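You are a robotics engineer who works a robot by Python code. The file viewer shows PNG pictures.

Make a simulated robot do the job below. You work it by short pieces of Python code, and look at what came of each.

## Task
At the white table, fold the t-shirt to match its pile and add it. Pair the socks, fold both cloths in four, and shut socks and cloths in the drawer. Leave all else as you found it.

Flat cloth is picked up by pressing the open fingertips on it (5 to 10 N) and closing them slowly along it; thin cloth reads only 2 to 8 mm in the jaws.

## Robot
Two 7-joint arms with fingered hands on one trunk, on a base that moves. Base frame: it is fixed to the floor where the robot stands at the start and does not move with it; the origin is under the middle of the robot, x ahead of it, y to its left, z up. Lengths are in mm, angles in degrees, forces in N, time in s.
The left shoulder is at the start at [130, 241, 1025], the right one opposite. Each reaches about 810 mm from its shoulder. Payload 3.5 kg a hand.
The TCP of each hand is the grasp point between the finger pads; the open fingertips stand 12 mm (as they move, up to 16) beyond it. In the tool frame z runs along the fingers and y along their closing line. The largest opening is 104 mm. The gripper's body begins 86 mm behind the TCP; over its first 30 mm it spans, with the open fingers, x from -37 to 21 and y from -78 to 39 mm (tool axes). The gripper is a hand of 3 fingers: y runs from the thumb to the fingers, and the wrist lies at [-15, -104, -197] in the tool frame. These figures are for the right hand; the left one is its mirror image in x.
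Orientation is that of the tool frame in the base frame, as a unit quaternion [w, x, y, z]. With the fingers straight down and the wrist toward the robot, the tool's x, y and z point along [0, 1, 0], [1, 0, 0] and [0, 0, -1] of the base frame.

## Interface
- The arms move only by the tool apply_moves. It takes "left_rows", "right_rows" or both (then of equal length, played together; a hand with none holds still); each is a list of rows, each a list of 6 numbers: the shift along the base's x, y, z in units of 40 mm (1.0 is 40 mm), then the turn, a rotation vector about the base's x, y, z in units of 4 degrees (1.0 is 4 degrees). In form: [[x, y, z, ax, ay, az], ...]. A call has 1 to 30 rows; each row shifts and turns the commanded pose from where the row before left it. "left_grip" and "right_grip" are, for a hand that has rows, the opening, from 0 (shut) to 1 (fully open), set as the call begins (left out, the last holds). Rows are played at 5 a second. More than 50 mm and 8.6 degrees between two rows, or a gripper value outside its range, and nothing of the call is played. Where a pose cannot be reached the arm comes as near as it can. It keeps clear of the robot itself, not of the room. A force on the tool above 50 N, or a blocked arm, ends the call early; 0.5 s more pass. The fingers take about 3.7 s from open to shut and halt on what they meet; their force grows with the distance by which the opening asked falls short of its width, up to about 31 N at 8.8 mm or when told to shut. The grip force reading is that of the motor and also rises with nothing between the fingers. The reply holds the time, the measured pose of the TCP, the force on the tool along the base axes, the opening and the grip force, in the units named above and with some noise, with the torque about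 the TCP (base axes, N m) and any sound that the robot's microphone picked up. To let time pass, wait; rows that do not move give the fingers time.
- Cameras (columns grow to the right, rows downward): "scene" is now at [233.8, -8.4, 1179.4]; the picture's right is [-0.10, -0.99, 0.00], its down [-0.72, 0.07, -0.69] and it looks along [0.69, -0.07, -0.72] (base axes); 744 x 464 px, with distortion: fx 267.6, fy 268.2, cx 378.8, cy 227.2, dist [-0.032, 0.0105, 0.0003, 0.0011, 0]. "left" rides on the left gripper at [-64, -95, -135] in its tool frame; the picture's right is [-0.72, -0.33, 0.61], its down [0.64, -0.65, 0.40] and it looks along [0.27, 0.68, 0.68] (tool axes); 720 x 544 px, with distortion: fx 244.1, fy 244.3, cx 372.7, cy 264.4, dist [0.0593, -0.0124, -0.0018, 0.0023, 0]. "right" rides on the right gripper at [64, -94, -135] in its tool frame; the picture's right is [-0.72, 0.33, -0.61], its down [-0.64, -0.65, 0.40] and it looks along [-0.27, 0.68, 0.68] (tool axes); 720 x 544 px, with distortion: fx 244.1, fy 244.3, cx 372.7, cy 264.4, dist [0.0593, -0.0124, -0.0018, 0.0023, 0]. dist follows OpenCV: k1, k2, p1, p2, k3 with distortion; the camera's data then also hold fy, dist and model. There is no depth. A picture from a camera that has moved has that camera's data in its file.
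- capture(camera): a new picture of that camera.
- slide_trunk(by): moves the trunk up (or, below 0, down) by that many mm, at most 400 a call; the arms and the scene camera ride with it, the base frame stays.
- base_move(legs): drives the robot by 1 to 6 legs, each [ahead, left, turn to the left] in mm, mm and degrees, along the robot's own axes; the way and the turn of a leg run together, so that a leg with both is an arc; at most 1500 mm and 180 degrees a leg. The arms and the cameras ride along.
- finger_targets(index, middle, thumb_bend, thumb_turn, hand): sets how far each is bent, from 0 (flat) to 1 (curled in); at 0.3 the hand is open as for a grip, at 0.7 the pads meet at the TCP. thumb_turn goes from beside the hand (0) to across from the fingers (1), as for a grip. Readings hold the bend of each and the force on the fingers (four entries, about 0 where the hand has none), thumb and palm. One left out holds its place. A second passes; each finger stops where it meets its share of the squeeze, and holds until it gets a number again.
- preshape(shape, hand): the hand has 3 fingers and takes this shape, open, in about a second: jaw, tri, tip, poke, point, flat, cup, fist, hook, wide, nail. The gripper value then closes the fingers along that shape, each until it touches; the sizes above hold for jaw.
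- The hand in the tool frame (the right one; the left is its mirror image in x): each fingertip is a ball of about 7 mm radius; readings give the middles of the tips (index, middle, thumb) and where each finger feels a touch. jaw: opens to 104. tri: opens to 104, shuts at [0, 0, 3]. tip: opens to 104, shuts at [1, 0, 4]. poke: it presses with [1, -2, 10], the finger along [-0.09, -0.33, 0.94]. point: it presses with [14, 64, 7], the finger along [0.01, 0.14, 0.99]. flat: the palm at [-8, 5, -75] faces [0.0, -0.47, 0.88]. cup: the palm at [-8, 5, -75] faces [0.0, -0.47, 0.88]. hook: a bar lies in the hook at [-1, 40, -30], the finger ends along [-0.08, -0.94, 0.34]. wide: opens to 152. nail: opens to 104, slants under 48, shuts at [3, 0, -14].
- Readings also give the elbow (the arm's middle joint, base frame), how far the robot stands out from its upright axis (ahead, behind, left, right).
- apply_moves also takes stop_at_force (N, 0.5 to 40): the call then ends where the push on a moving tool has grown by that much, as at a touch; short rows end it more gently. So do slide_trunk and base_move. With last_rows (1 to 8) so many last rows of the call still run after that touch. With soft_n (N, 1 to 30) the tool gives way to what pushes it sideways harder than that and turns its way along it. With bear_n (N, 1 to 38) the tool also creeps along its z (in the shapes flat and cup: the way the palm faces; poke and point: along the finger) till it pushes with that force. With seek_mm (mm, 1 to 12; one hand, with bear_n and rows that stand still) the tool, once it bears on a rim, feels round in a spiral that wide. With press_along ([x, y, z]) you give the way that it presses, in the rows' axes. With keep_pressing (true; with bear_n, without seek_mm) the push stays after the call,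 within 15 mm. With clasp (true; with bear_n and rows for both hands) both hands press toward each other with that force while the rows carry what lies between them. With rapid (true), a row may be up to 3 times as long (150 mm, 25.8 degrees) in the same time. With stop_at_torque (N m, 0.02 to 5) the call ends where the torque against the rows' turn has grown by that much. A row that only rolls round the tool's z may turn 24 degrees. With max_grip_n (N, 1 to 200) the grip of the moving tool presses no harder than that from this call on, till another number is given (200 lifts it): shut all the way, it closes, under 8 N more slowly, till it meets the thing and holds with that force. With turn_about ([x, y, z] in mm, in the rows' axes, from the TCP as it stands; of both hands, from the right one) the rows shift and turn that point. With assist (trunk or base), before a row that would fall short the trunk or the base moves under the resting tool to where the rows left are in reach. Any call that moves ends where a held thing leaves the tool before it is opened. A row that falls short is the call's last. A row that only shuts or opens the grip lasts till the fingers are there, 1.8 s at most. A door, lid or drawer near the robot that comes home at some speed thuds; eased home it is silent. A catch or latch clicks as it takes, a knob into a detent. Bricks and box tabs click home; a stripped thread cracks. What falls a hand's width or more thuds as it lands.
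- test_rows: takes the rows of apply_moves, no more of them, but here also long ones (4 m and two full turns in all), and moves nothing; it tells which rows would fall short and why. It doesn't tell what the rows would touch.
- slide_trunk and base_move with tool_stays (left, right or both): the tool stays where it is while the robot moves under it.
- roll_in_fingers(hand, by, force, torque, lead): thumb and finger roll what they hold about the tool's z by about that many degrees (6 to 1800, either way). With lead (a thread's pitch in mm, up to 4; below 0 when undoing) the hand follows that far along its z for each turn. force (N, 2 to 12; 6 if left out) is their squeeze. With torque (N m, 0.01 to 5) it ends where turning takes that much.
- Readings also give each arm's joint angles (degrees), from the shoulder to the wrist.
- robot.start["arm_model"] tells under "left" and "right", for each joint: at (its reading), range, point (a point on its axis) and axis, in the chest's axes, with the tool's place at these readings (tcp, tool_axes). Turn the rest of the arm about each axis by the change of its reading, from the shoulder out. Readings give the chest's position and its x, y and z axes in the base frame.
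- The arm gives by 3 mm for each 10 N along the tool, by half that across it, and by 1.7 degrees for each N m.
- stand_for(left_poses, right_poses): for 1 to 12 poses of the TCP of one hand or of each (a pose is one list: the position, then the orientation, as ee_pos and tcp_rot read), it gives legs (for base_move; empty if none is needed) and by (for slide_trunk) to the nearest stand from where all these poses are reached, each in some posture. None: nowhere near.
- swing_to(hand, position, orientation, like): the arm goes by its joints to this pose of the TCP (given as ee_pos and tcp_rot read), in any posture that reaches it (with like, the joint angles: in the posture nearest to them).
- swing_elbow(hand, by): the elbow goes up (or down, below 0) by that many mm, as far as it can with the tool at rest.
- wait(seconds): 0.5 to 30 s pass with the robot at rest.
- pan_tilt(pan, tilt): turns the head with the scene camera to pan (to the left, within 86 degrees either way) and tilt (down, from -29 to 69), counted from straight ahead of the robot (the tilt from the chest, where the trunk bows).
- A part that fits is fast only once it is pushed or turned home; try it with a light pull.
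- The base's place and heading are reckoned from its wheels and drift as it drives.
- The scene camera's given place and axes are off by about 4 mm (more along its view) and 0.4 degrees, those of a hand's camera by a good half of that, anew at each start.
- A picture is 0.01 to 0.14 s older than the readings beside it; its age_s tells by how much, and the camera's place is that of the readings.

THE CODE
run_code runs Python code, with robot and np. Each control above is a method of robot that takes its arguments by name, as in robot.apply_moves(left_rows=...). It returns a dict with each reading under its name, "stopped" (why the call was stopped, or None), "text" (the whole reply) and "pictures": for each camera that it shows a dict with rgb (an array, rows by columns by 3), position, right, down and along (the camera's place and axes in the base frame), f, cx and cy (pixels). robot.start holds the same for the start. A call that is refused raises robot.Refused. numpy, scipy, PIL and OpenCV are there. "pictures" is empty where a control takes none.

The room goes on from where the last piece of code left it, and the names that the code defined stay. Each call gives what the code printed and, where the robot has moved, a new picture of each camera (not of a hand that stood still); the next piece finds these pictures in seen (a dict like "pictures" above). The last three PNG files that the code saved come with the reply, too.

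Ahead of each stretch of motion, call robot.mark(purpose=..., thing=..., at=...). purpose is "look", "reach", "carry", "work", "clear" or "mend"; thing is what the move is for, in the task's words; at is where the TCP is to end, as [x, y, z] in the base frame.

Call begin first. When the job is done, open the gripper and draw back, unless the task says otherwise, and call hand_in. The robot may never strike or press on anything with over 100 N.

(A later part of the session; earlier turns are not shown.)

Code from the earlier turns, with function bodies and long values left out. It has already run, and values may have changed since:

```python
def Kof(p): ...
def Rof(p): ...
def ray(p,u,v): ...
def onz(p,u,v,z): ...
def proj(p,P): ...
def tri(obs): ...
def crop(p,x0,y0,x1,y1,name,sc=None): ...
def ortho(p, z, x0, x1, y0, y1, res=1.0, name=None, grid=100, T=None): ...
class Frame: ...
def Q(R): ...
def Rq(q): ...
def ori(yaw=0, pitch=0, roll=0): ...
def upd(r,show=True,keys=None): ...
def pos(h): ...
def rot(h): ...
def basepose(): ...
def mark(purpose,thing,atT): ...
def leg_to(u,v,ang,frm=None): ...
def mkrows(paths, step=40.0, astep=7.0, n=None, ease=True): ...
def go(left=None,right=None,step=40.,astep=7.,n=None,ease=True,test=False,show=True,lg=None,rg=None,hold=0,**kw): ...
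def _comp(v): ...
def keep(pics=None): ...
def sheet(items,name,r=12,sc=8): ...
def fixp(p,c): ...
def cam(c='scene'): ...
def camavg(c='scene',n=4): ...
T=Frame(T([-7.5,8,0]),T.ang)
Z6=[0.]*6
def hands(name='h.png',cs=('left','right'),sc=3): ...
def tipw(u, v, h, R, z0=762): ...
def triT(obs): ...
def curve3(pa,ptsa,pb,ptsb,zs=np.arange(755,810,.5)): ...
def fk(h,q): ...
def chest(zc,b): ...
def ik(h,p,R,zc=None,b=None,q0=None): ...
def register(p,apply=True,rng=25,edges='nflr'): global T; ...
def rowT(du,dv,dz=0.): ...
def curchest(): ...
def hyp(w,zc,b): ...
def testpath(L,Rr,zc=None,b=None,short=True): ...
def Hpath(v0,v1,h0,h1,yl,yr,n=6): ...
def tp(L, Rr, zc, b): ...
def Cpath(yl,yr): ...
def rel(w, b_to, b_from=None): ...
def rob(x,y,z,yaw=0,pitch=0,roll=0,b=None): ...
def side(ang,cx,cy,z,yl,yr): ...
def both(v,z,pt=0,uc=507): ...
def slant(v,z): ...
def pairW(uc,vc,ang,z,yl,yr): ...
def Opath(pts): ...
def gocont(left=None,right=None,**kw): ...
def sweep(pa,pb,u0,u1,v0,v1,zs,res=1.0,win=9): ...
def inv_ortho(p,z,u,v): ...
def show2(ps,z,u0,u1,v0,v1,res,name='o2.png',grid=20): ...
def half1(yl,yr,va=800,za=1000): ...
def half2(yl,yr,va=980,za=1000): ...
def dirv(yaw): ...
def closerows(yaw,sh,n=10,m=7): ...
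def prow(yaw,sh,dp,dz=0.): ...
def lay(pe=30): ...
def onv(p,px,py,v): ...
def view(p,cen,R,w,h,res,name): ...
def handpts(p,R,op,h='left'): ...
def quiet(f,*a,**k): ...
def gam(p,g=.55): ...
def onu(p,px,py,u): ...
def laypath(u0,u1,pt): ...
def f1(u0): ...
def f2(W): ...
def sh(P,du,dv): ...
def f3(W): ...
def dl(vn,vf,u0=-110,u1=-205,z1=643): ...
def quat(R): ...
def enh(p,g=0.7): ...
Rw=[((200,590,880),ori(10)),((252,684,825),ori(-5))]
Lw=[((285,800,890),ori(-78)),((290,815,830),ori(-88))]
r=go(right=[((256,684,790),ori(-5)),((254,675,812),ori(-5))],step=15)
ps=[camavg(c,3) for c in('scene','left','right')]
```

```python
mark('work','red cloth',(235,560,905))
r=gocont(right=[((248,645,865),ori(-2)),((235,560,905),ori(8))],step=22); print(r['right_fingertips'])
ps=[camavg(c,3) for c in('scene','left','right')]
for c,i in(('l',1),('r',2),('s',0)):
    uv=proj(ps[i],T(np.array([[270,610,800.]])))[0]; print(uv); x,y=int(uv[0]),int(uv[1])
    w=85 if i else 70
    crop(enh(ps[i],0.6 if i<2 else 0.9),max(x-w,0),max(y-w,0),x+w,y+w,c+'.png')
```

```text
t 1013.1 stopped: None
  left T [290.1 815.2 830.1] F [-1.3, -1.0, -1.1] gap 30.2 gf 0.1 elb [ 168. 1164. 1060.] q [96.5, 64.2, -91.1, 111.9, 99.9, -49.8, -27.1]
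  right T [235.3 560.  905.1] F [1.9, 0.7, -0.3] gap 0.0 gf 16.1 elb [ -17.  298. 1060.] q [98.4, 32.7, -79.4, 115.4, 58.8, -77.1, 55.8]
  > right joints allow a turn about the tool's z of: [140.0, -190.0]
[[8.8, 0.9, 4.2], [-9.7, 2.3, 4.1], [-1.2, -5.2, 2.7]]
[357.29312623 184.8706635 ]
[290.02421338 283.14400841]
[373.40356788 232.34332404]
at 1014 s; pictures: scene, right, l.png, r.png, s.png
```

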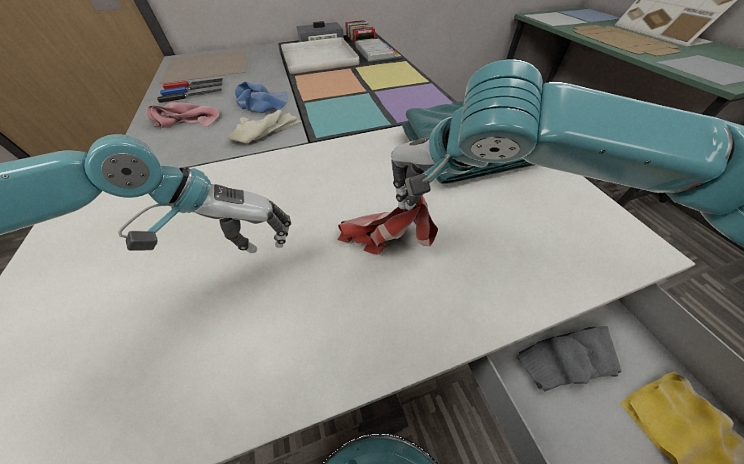

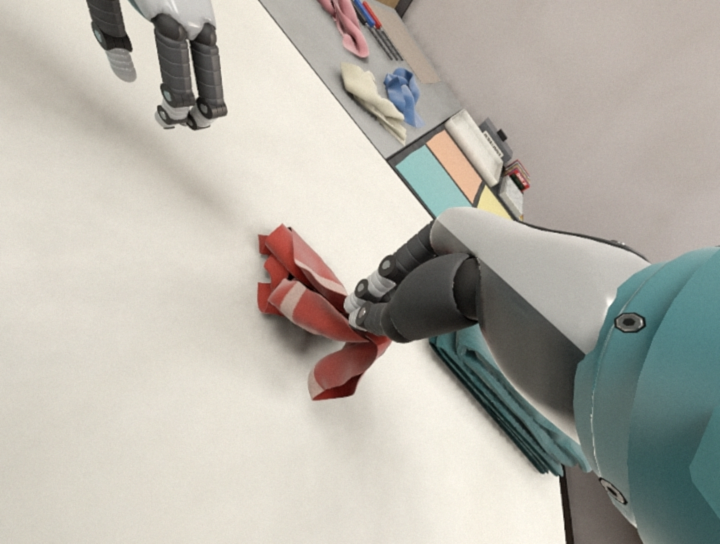

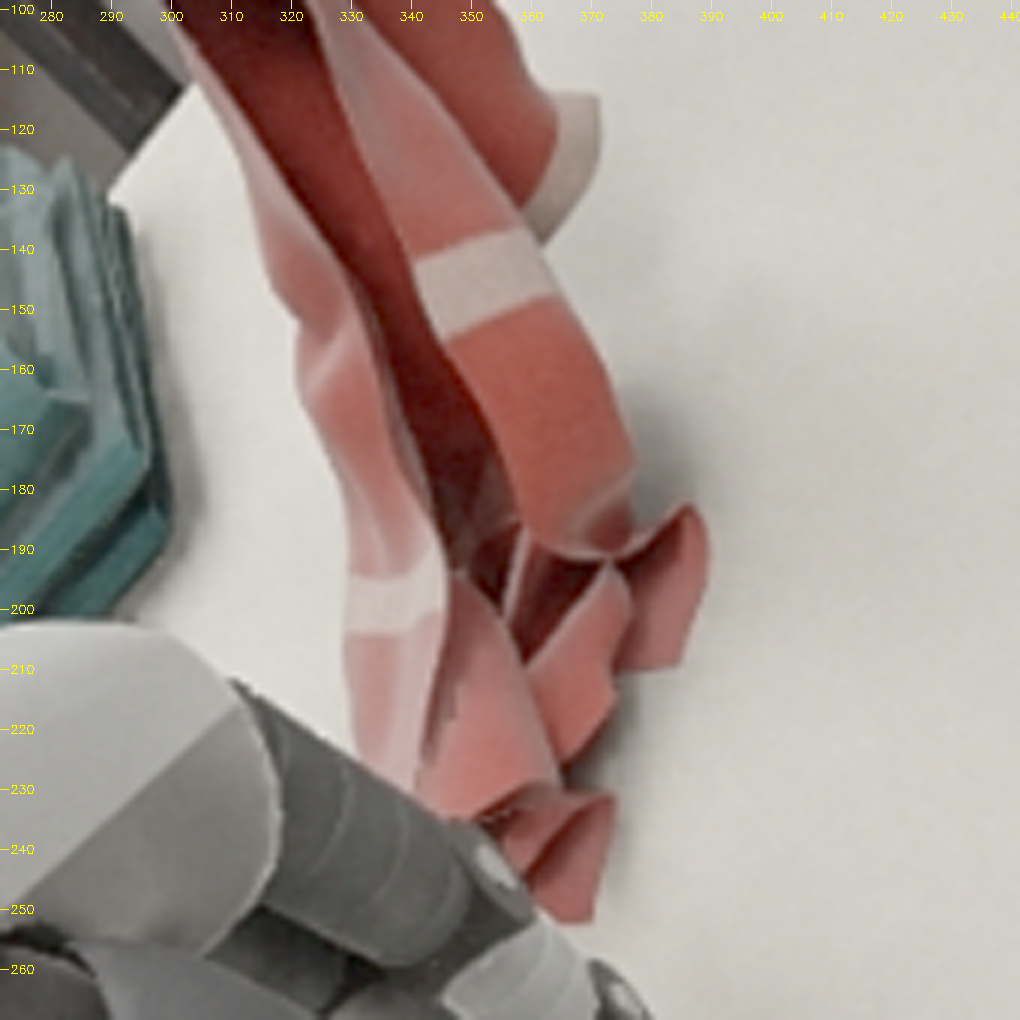

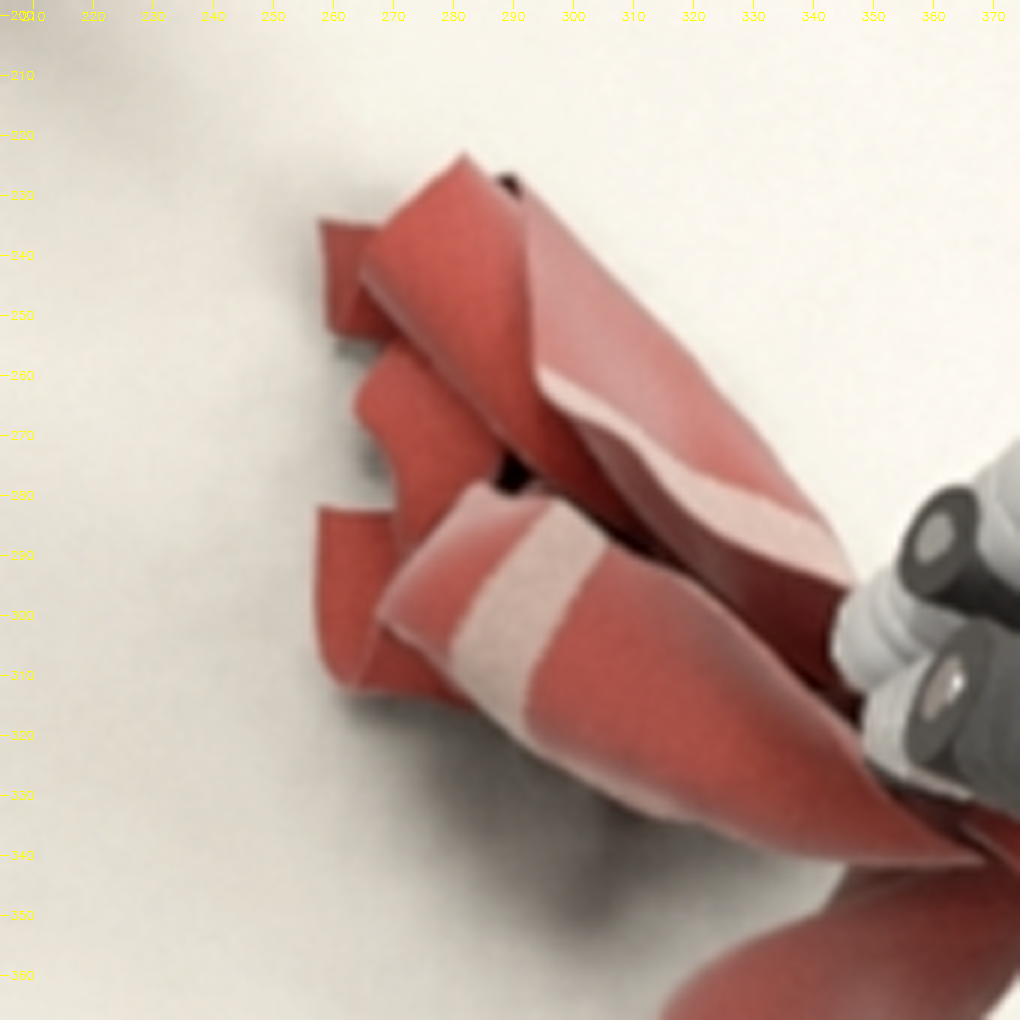

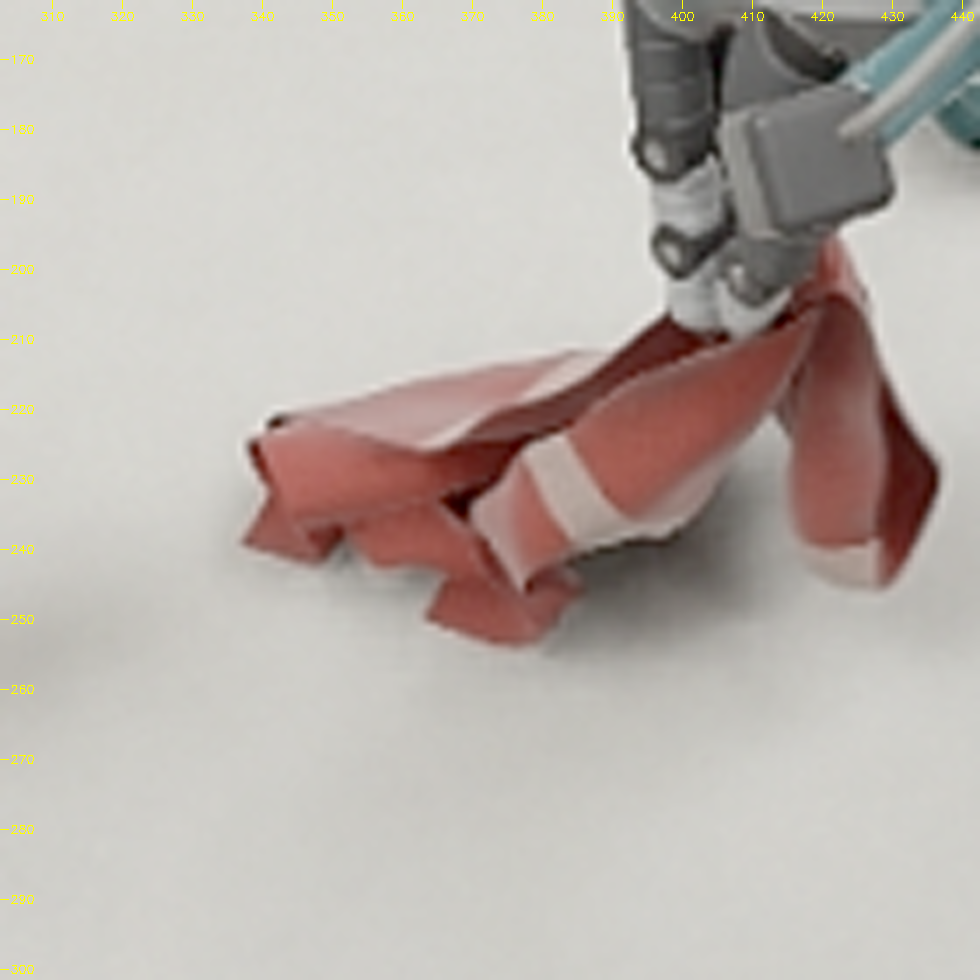

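```python
crop(enh(ps[1],0.6),240,0,420,200,'l.png'); crop(enh(ps[2],0.7),280,280,420,420,'r.png')
```

```text
at 1014 s; pictures: l.png, r.png
```

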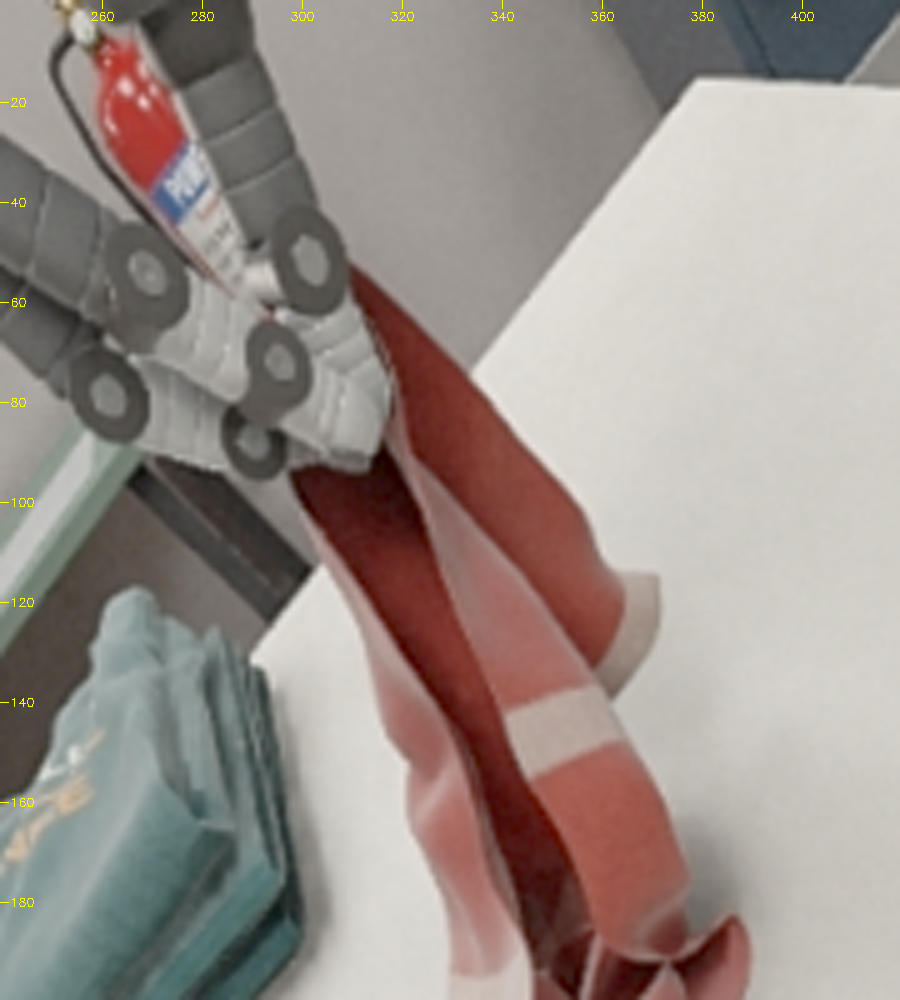

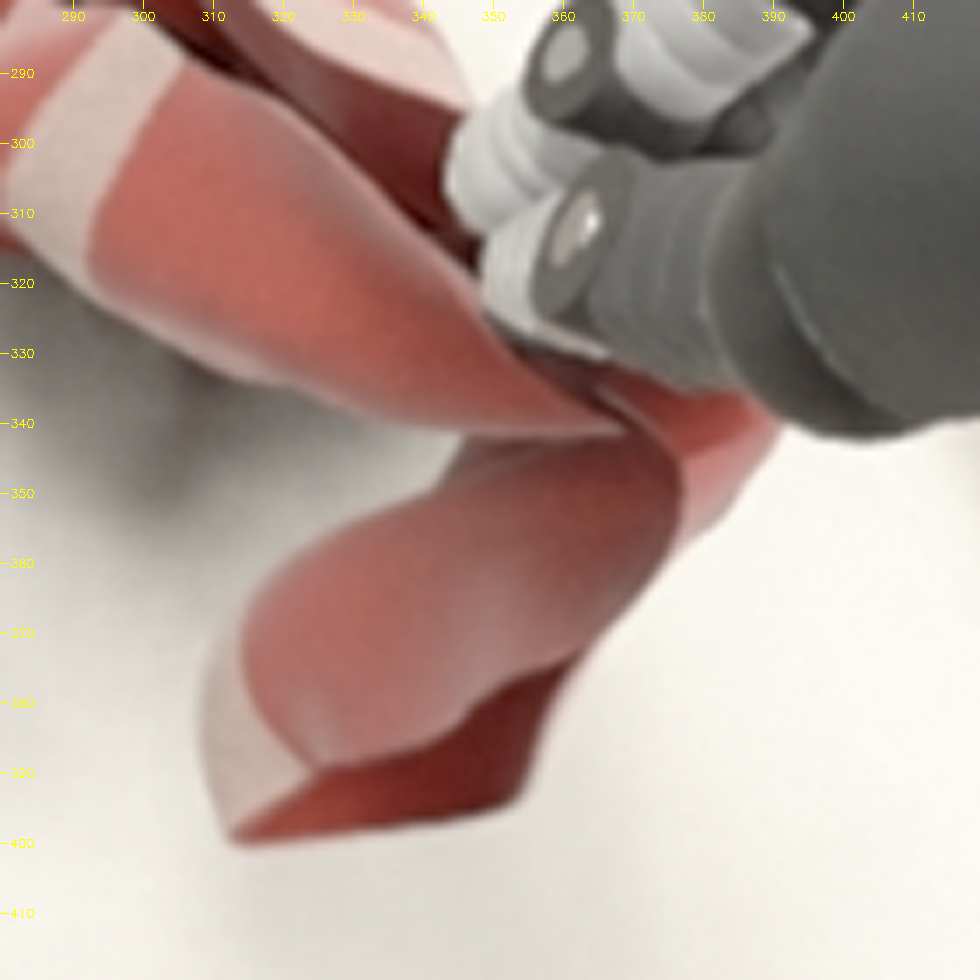

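```python
ps=[camavg(c,6) for c in('scene','left','right')]
print('near tab',triT([(ps[0],363.3,249.6),(ps[2],257.5,282),(ps[1],384.7,209.3)]))
print('near tab curl',triT([(ps[0],379,253.3),(ps[2],263,312),(ps[1],387,182.5)]))
print('far tab',triT([(ps[0],337.2,239),(ps[2],257.5,234),(ps[1],370,252.5)]))
print('far tab2',triT([(ps[0],349,241.5),(ps[2],260,253),(ps[1],373.7,231)]))
print('top',triT([(ps[0],338.3,225),(ps[2],282,223)]))
print('top2',triT([(ps[0],345,236.5),(ps[2],264.5,243)]))
print('mid',triT([(ps[0],357,242),(ps[2],263.5,265),(ps[1],374,216)]))
show2([enh(ps[0],.7),enh(ps[1],.6),ps[2]],765,190,400,540,730,0.38,'o2.png')
```

```text
near tab (array([264.4, 635.6, 759.4]), [0.7, 0.9, 0.3])
near tab curl (array([240. , 607.5, 768.3]), [2.2, 1.6, 0.8])
far tab (array([310.3, 681.4, 758.8]), [0.4, 0.4, 0.1])
far tab2 (array([291. , 659.6, 763.9]), [0.6, 0.6, 0.3])
top (array([331. , 671.5, 781.1]), [1.6, 1.6])
top2 (array([299.1, 664.8, 774.1]), [0.0, 0.0])
mid (array([279.1, 644.9, 770.7]), [0.8, 0.8, 0.5])
at 1014 s; pictures: o2.png
```

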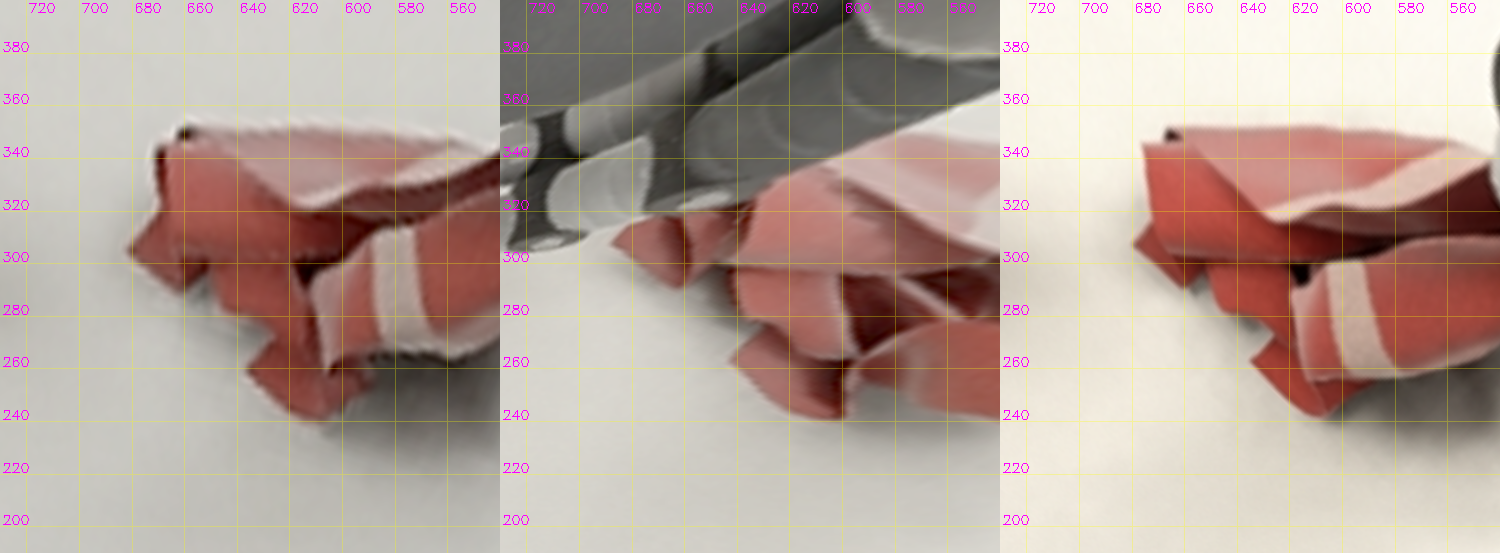

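```python
mark('work','red cloth',(240,520,1005))
Rw=[((238,545,960),ori(8,8)),((240,520,1005),ori(8,18))]
t=go(right=Rw,test=True)
if 'every row is in reach' in t['text']:
    r=gocont(right=Rw,step=22); print(r['right_fingertips'])
ps=[camavg(c,5) for c in('scene','left','right')]
def three(P,w=(60,75,75)):
    for c,i in(('l',1),('r',2),('s',0)):
        uv=proj(ps[i],T(np.array([P],float)))[0]; x,y=int(uv[0]),int(uv[1]); k=w[i]
        H,W=ps[i]['rgb'].shape[:2]; x=min(max(x,k),W-k); y=min(max(y,k),H-k)
        crop(enh(ps[i],0.6 if i<2 else 0.85),x-k,y-k,x+k,y+k,c+'.png')
three((275,590,810))
```

```text
TEST 4 every row is in reach
right fingertips at the last pose, as now bent (base frame): [[710.0, 80.0, 1001.0], [719.0, 63.0, 1001.0], [708.0, 69.0, 1000.0]]
t 1015.4 stopped: None
  left T [290.1 815.3 830.2] F [-1.2, -0.9, -1.1] gap 30.2 gf 0.0 elb [ 169. 1165. 1059.] q [96.7, 64.3, -91.1, 112.0, 99.9, -49.9, -27.1]
  right T [ 239.3  519.7 1004.4] F [1.8, 1.0, -0.3] gap 0.0 gf 15.5 elb [ -67.  258. 1084.] q [102.9, 44.7, -71.6, 125.1, 55.3, -71.4, 55.5]
  > right joints allow a turn about the tool's z of: [120.0, -210.0]
[[8.8, 0.9, 4.2], [-9.7, 2.3, 4.1], [-1.2, -5.2, 2.7]]
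at 1016 s; pictures: scene, right, l.png, r.png, s.png
```

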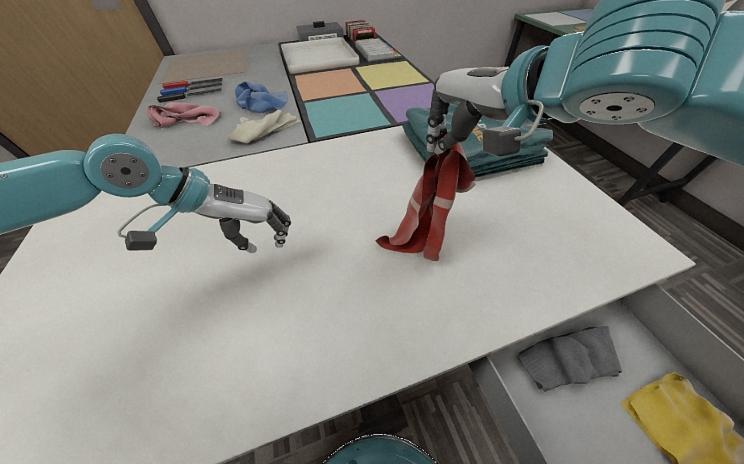

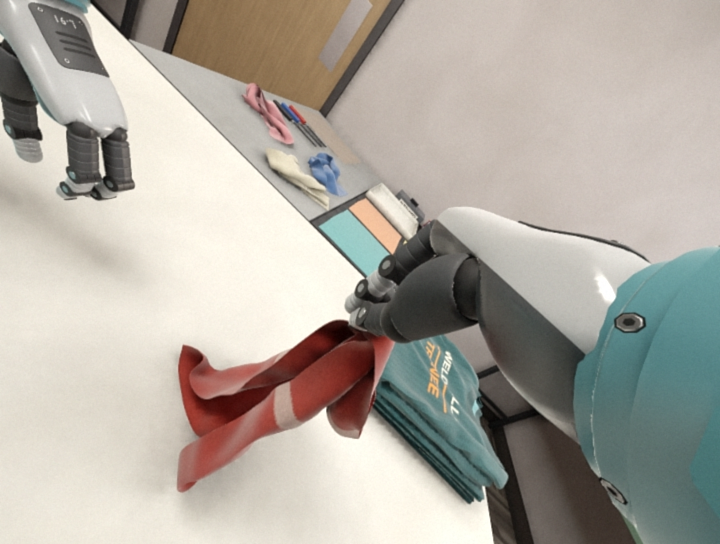

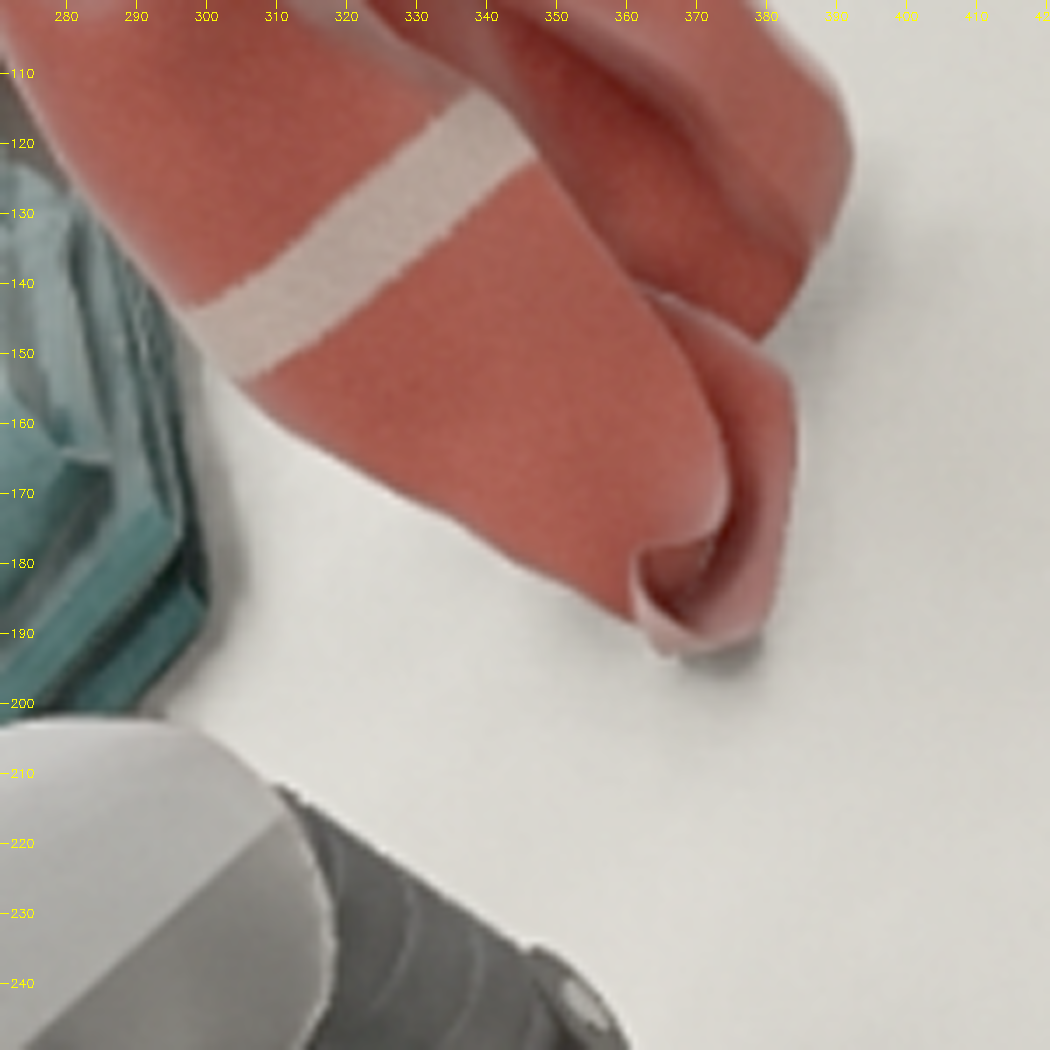

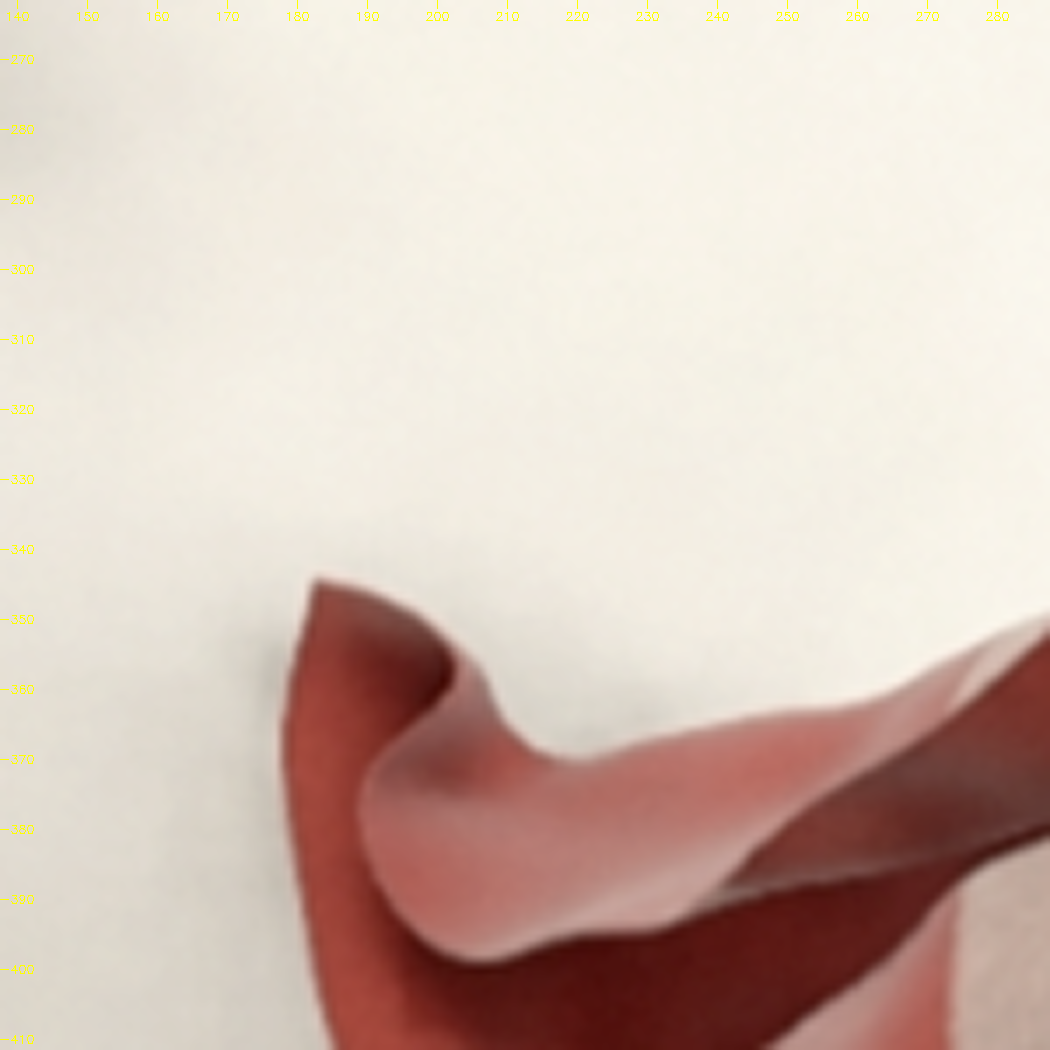

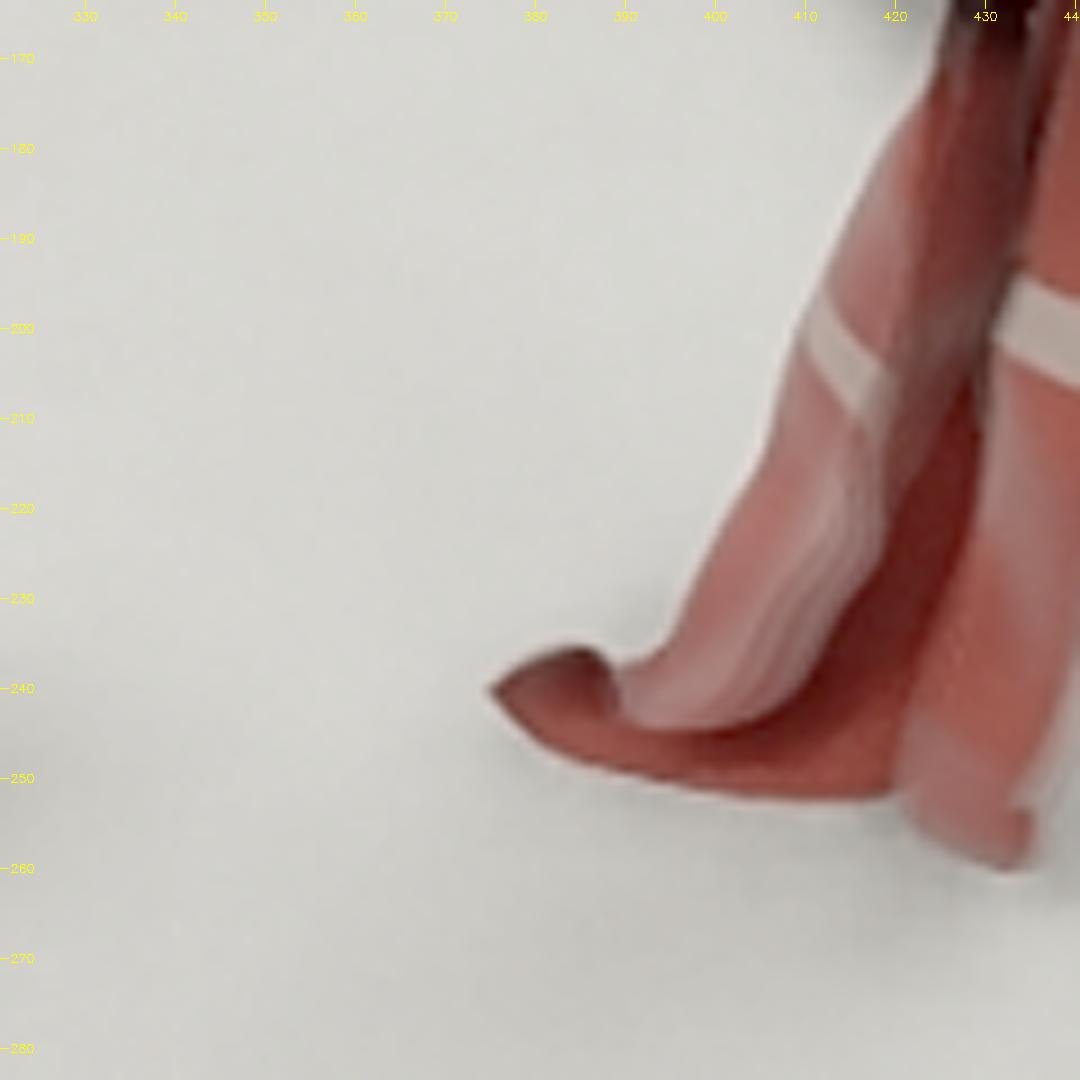

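```python
print('corner2',triT([(ps[0],375,240.3),(ps[2],182.7,344.3),(ps[1],366,193)]))
print('curl',triT([(ps[0],389,238),(ps[2],202.5,357),(ps[1],361.2,179)]))
print('hem bottom',triT([(ps[2],178,367),(ps[1],380.5,187)]))
print('hem mid',triT([(ps[2],189,378),(ps[1],373.5,175)]))
print('near',triT([(ps[0],433,260),(ps[2],178,488),(ps[1],392,120)]))
crop(enh(ps[2],0.7),160,320,350,510,'r.png'); crop(enh(ps[1],0.6),230,0,430,210,'l.png'); crop(enh(ps[0],0.6),365,130,495,270,'s.png')
```

```text
corner2 (array([267.4, 608.5, 779. ]), [2.4, 1.0, 3.2])
curl (array([262.7, 581.5, 784.7]), [5.5, 3.5, 2.4])
hem bottom (array([252.7, 594.4, 763.4]), [1.4, 1.4])
hem mid (array([248.3, 576.5, 773.8]), [0.5, 0.5])
near (array([179.6, 514.9, 780.8]), [2.2, 1.9, 0.5])
at 1016 s; pictures: r.png, l.png, s.png
```

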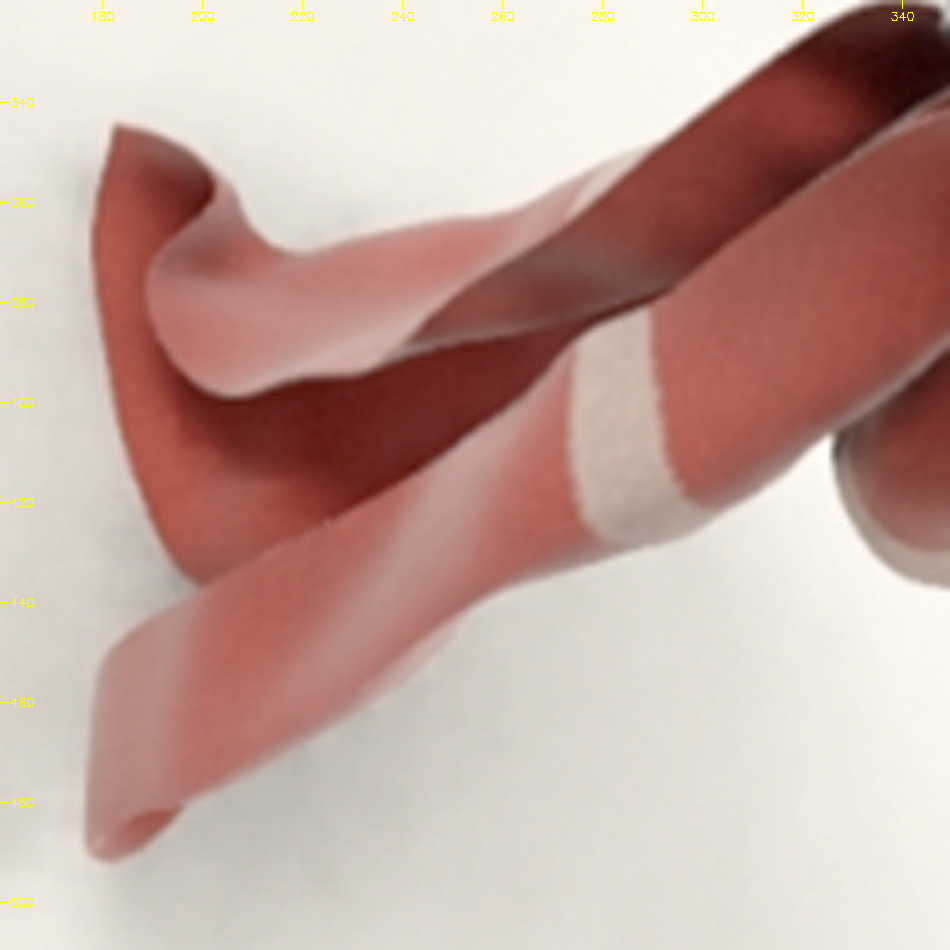

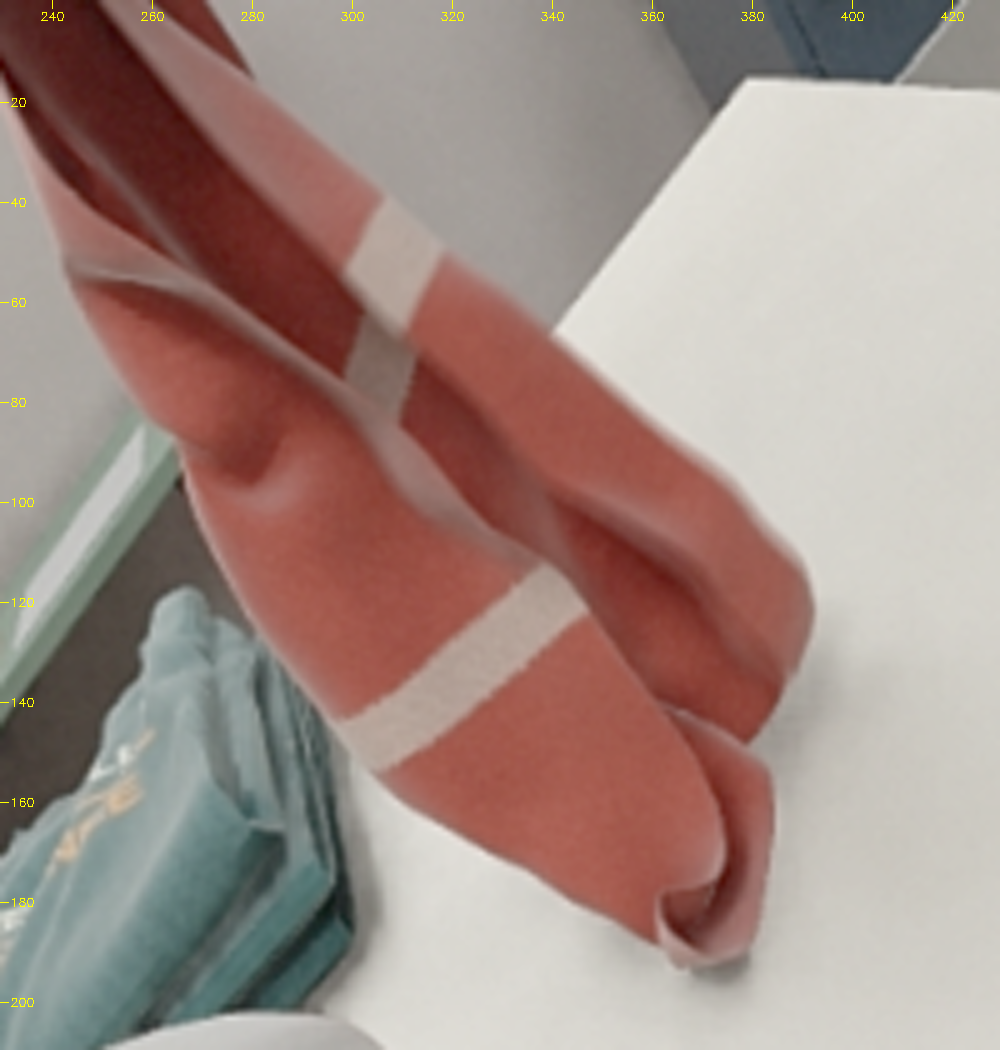

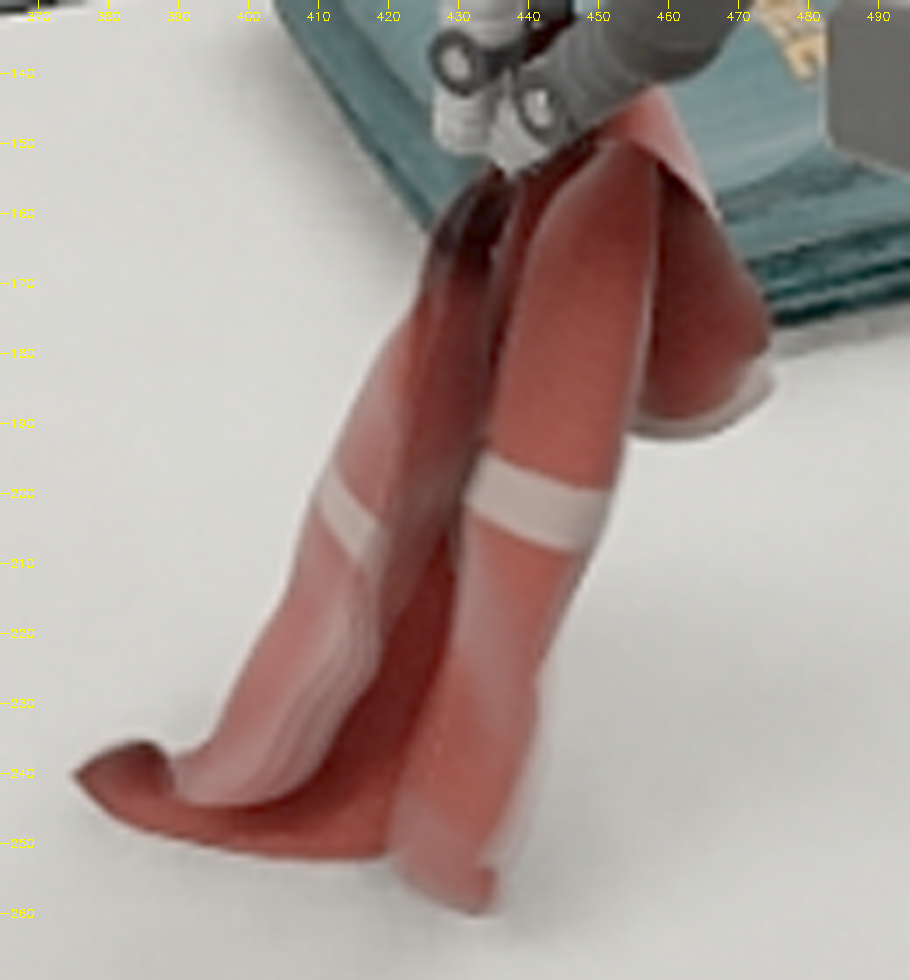

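```python
YL=-32
Lw=[((275,700,835),ori(-55)),((262,612,820),ori(YL)),((262,597,803),ori(YL))]
t=go(left=Lw+[((262,597,774),ori(YL))],test=True)
if 'every row is in reach' in t['text']:
    mark('reach','red cloth',(262,597,774))
    r=go(left=Lw,step=35,lg=0.3)
    ps=[camavg(c,3) for c in('scene','left','right')]
    three((262,597,785),(40,55,55))
```

```text
TEST 12 every row is in reach
left fingertips at the last pose, as now bent (base frame): [[731.0, 139.0, 770.0], [735.0, 156.0, 770.0], [687.0, 157.0, 771.0]]
t 1018.7 stopped: None
  left T [262.  597.1 803. ] F [-0.7, 0.6, -0.3] gap 30.2 gf 0.0 elb [ 233.  939. 1023.] q [93.3, 18.3, -92.8, 104.6, 42.2, -77.9, 79.3]
  right T [ 239.4  519.8 1004.2] F [1.4, 1.3, -0.1] gap 0.0 gf 16.1 elb [ -67.  258. 1084.] q [103.0, 44.7, -71.5, 125.1, 55.4, -71.6, 55.6]
  > left joints allow a turn about the tool's z of: [140.0, -70.0]
at 1019 s; pictures: scene, left, l.png, r.png, s.png
```

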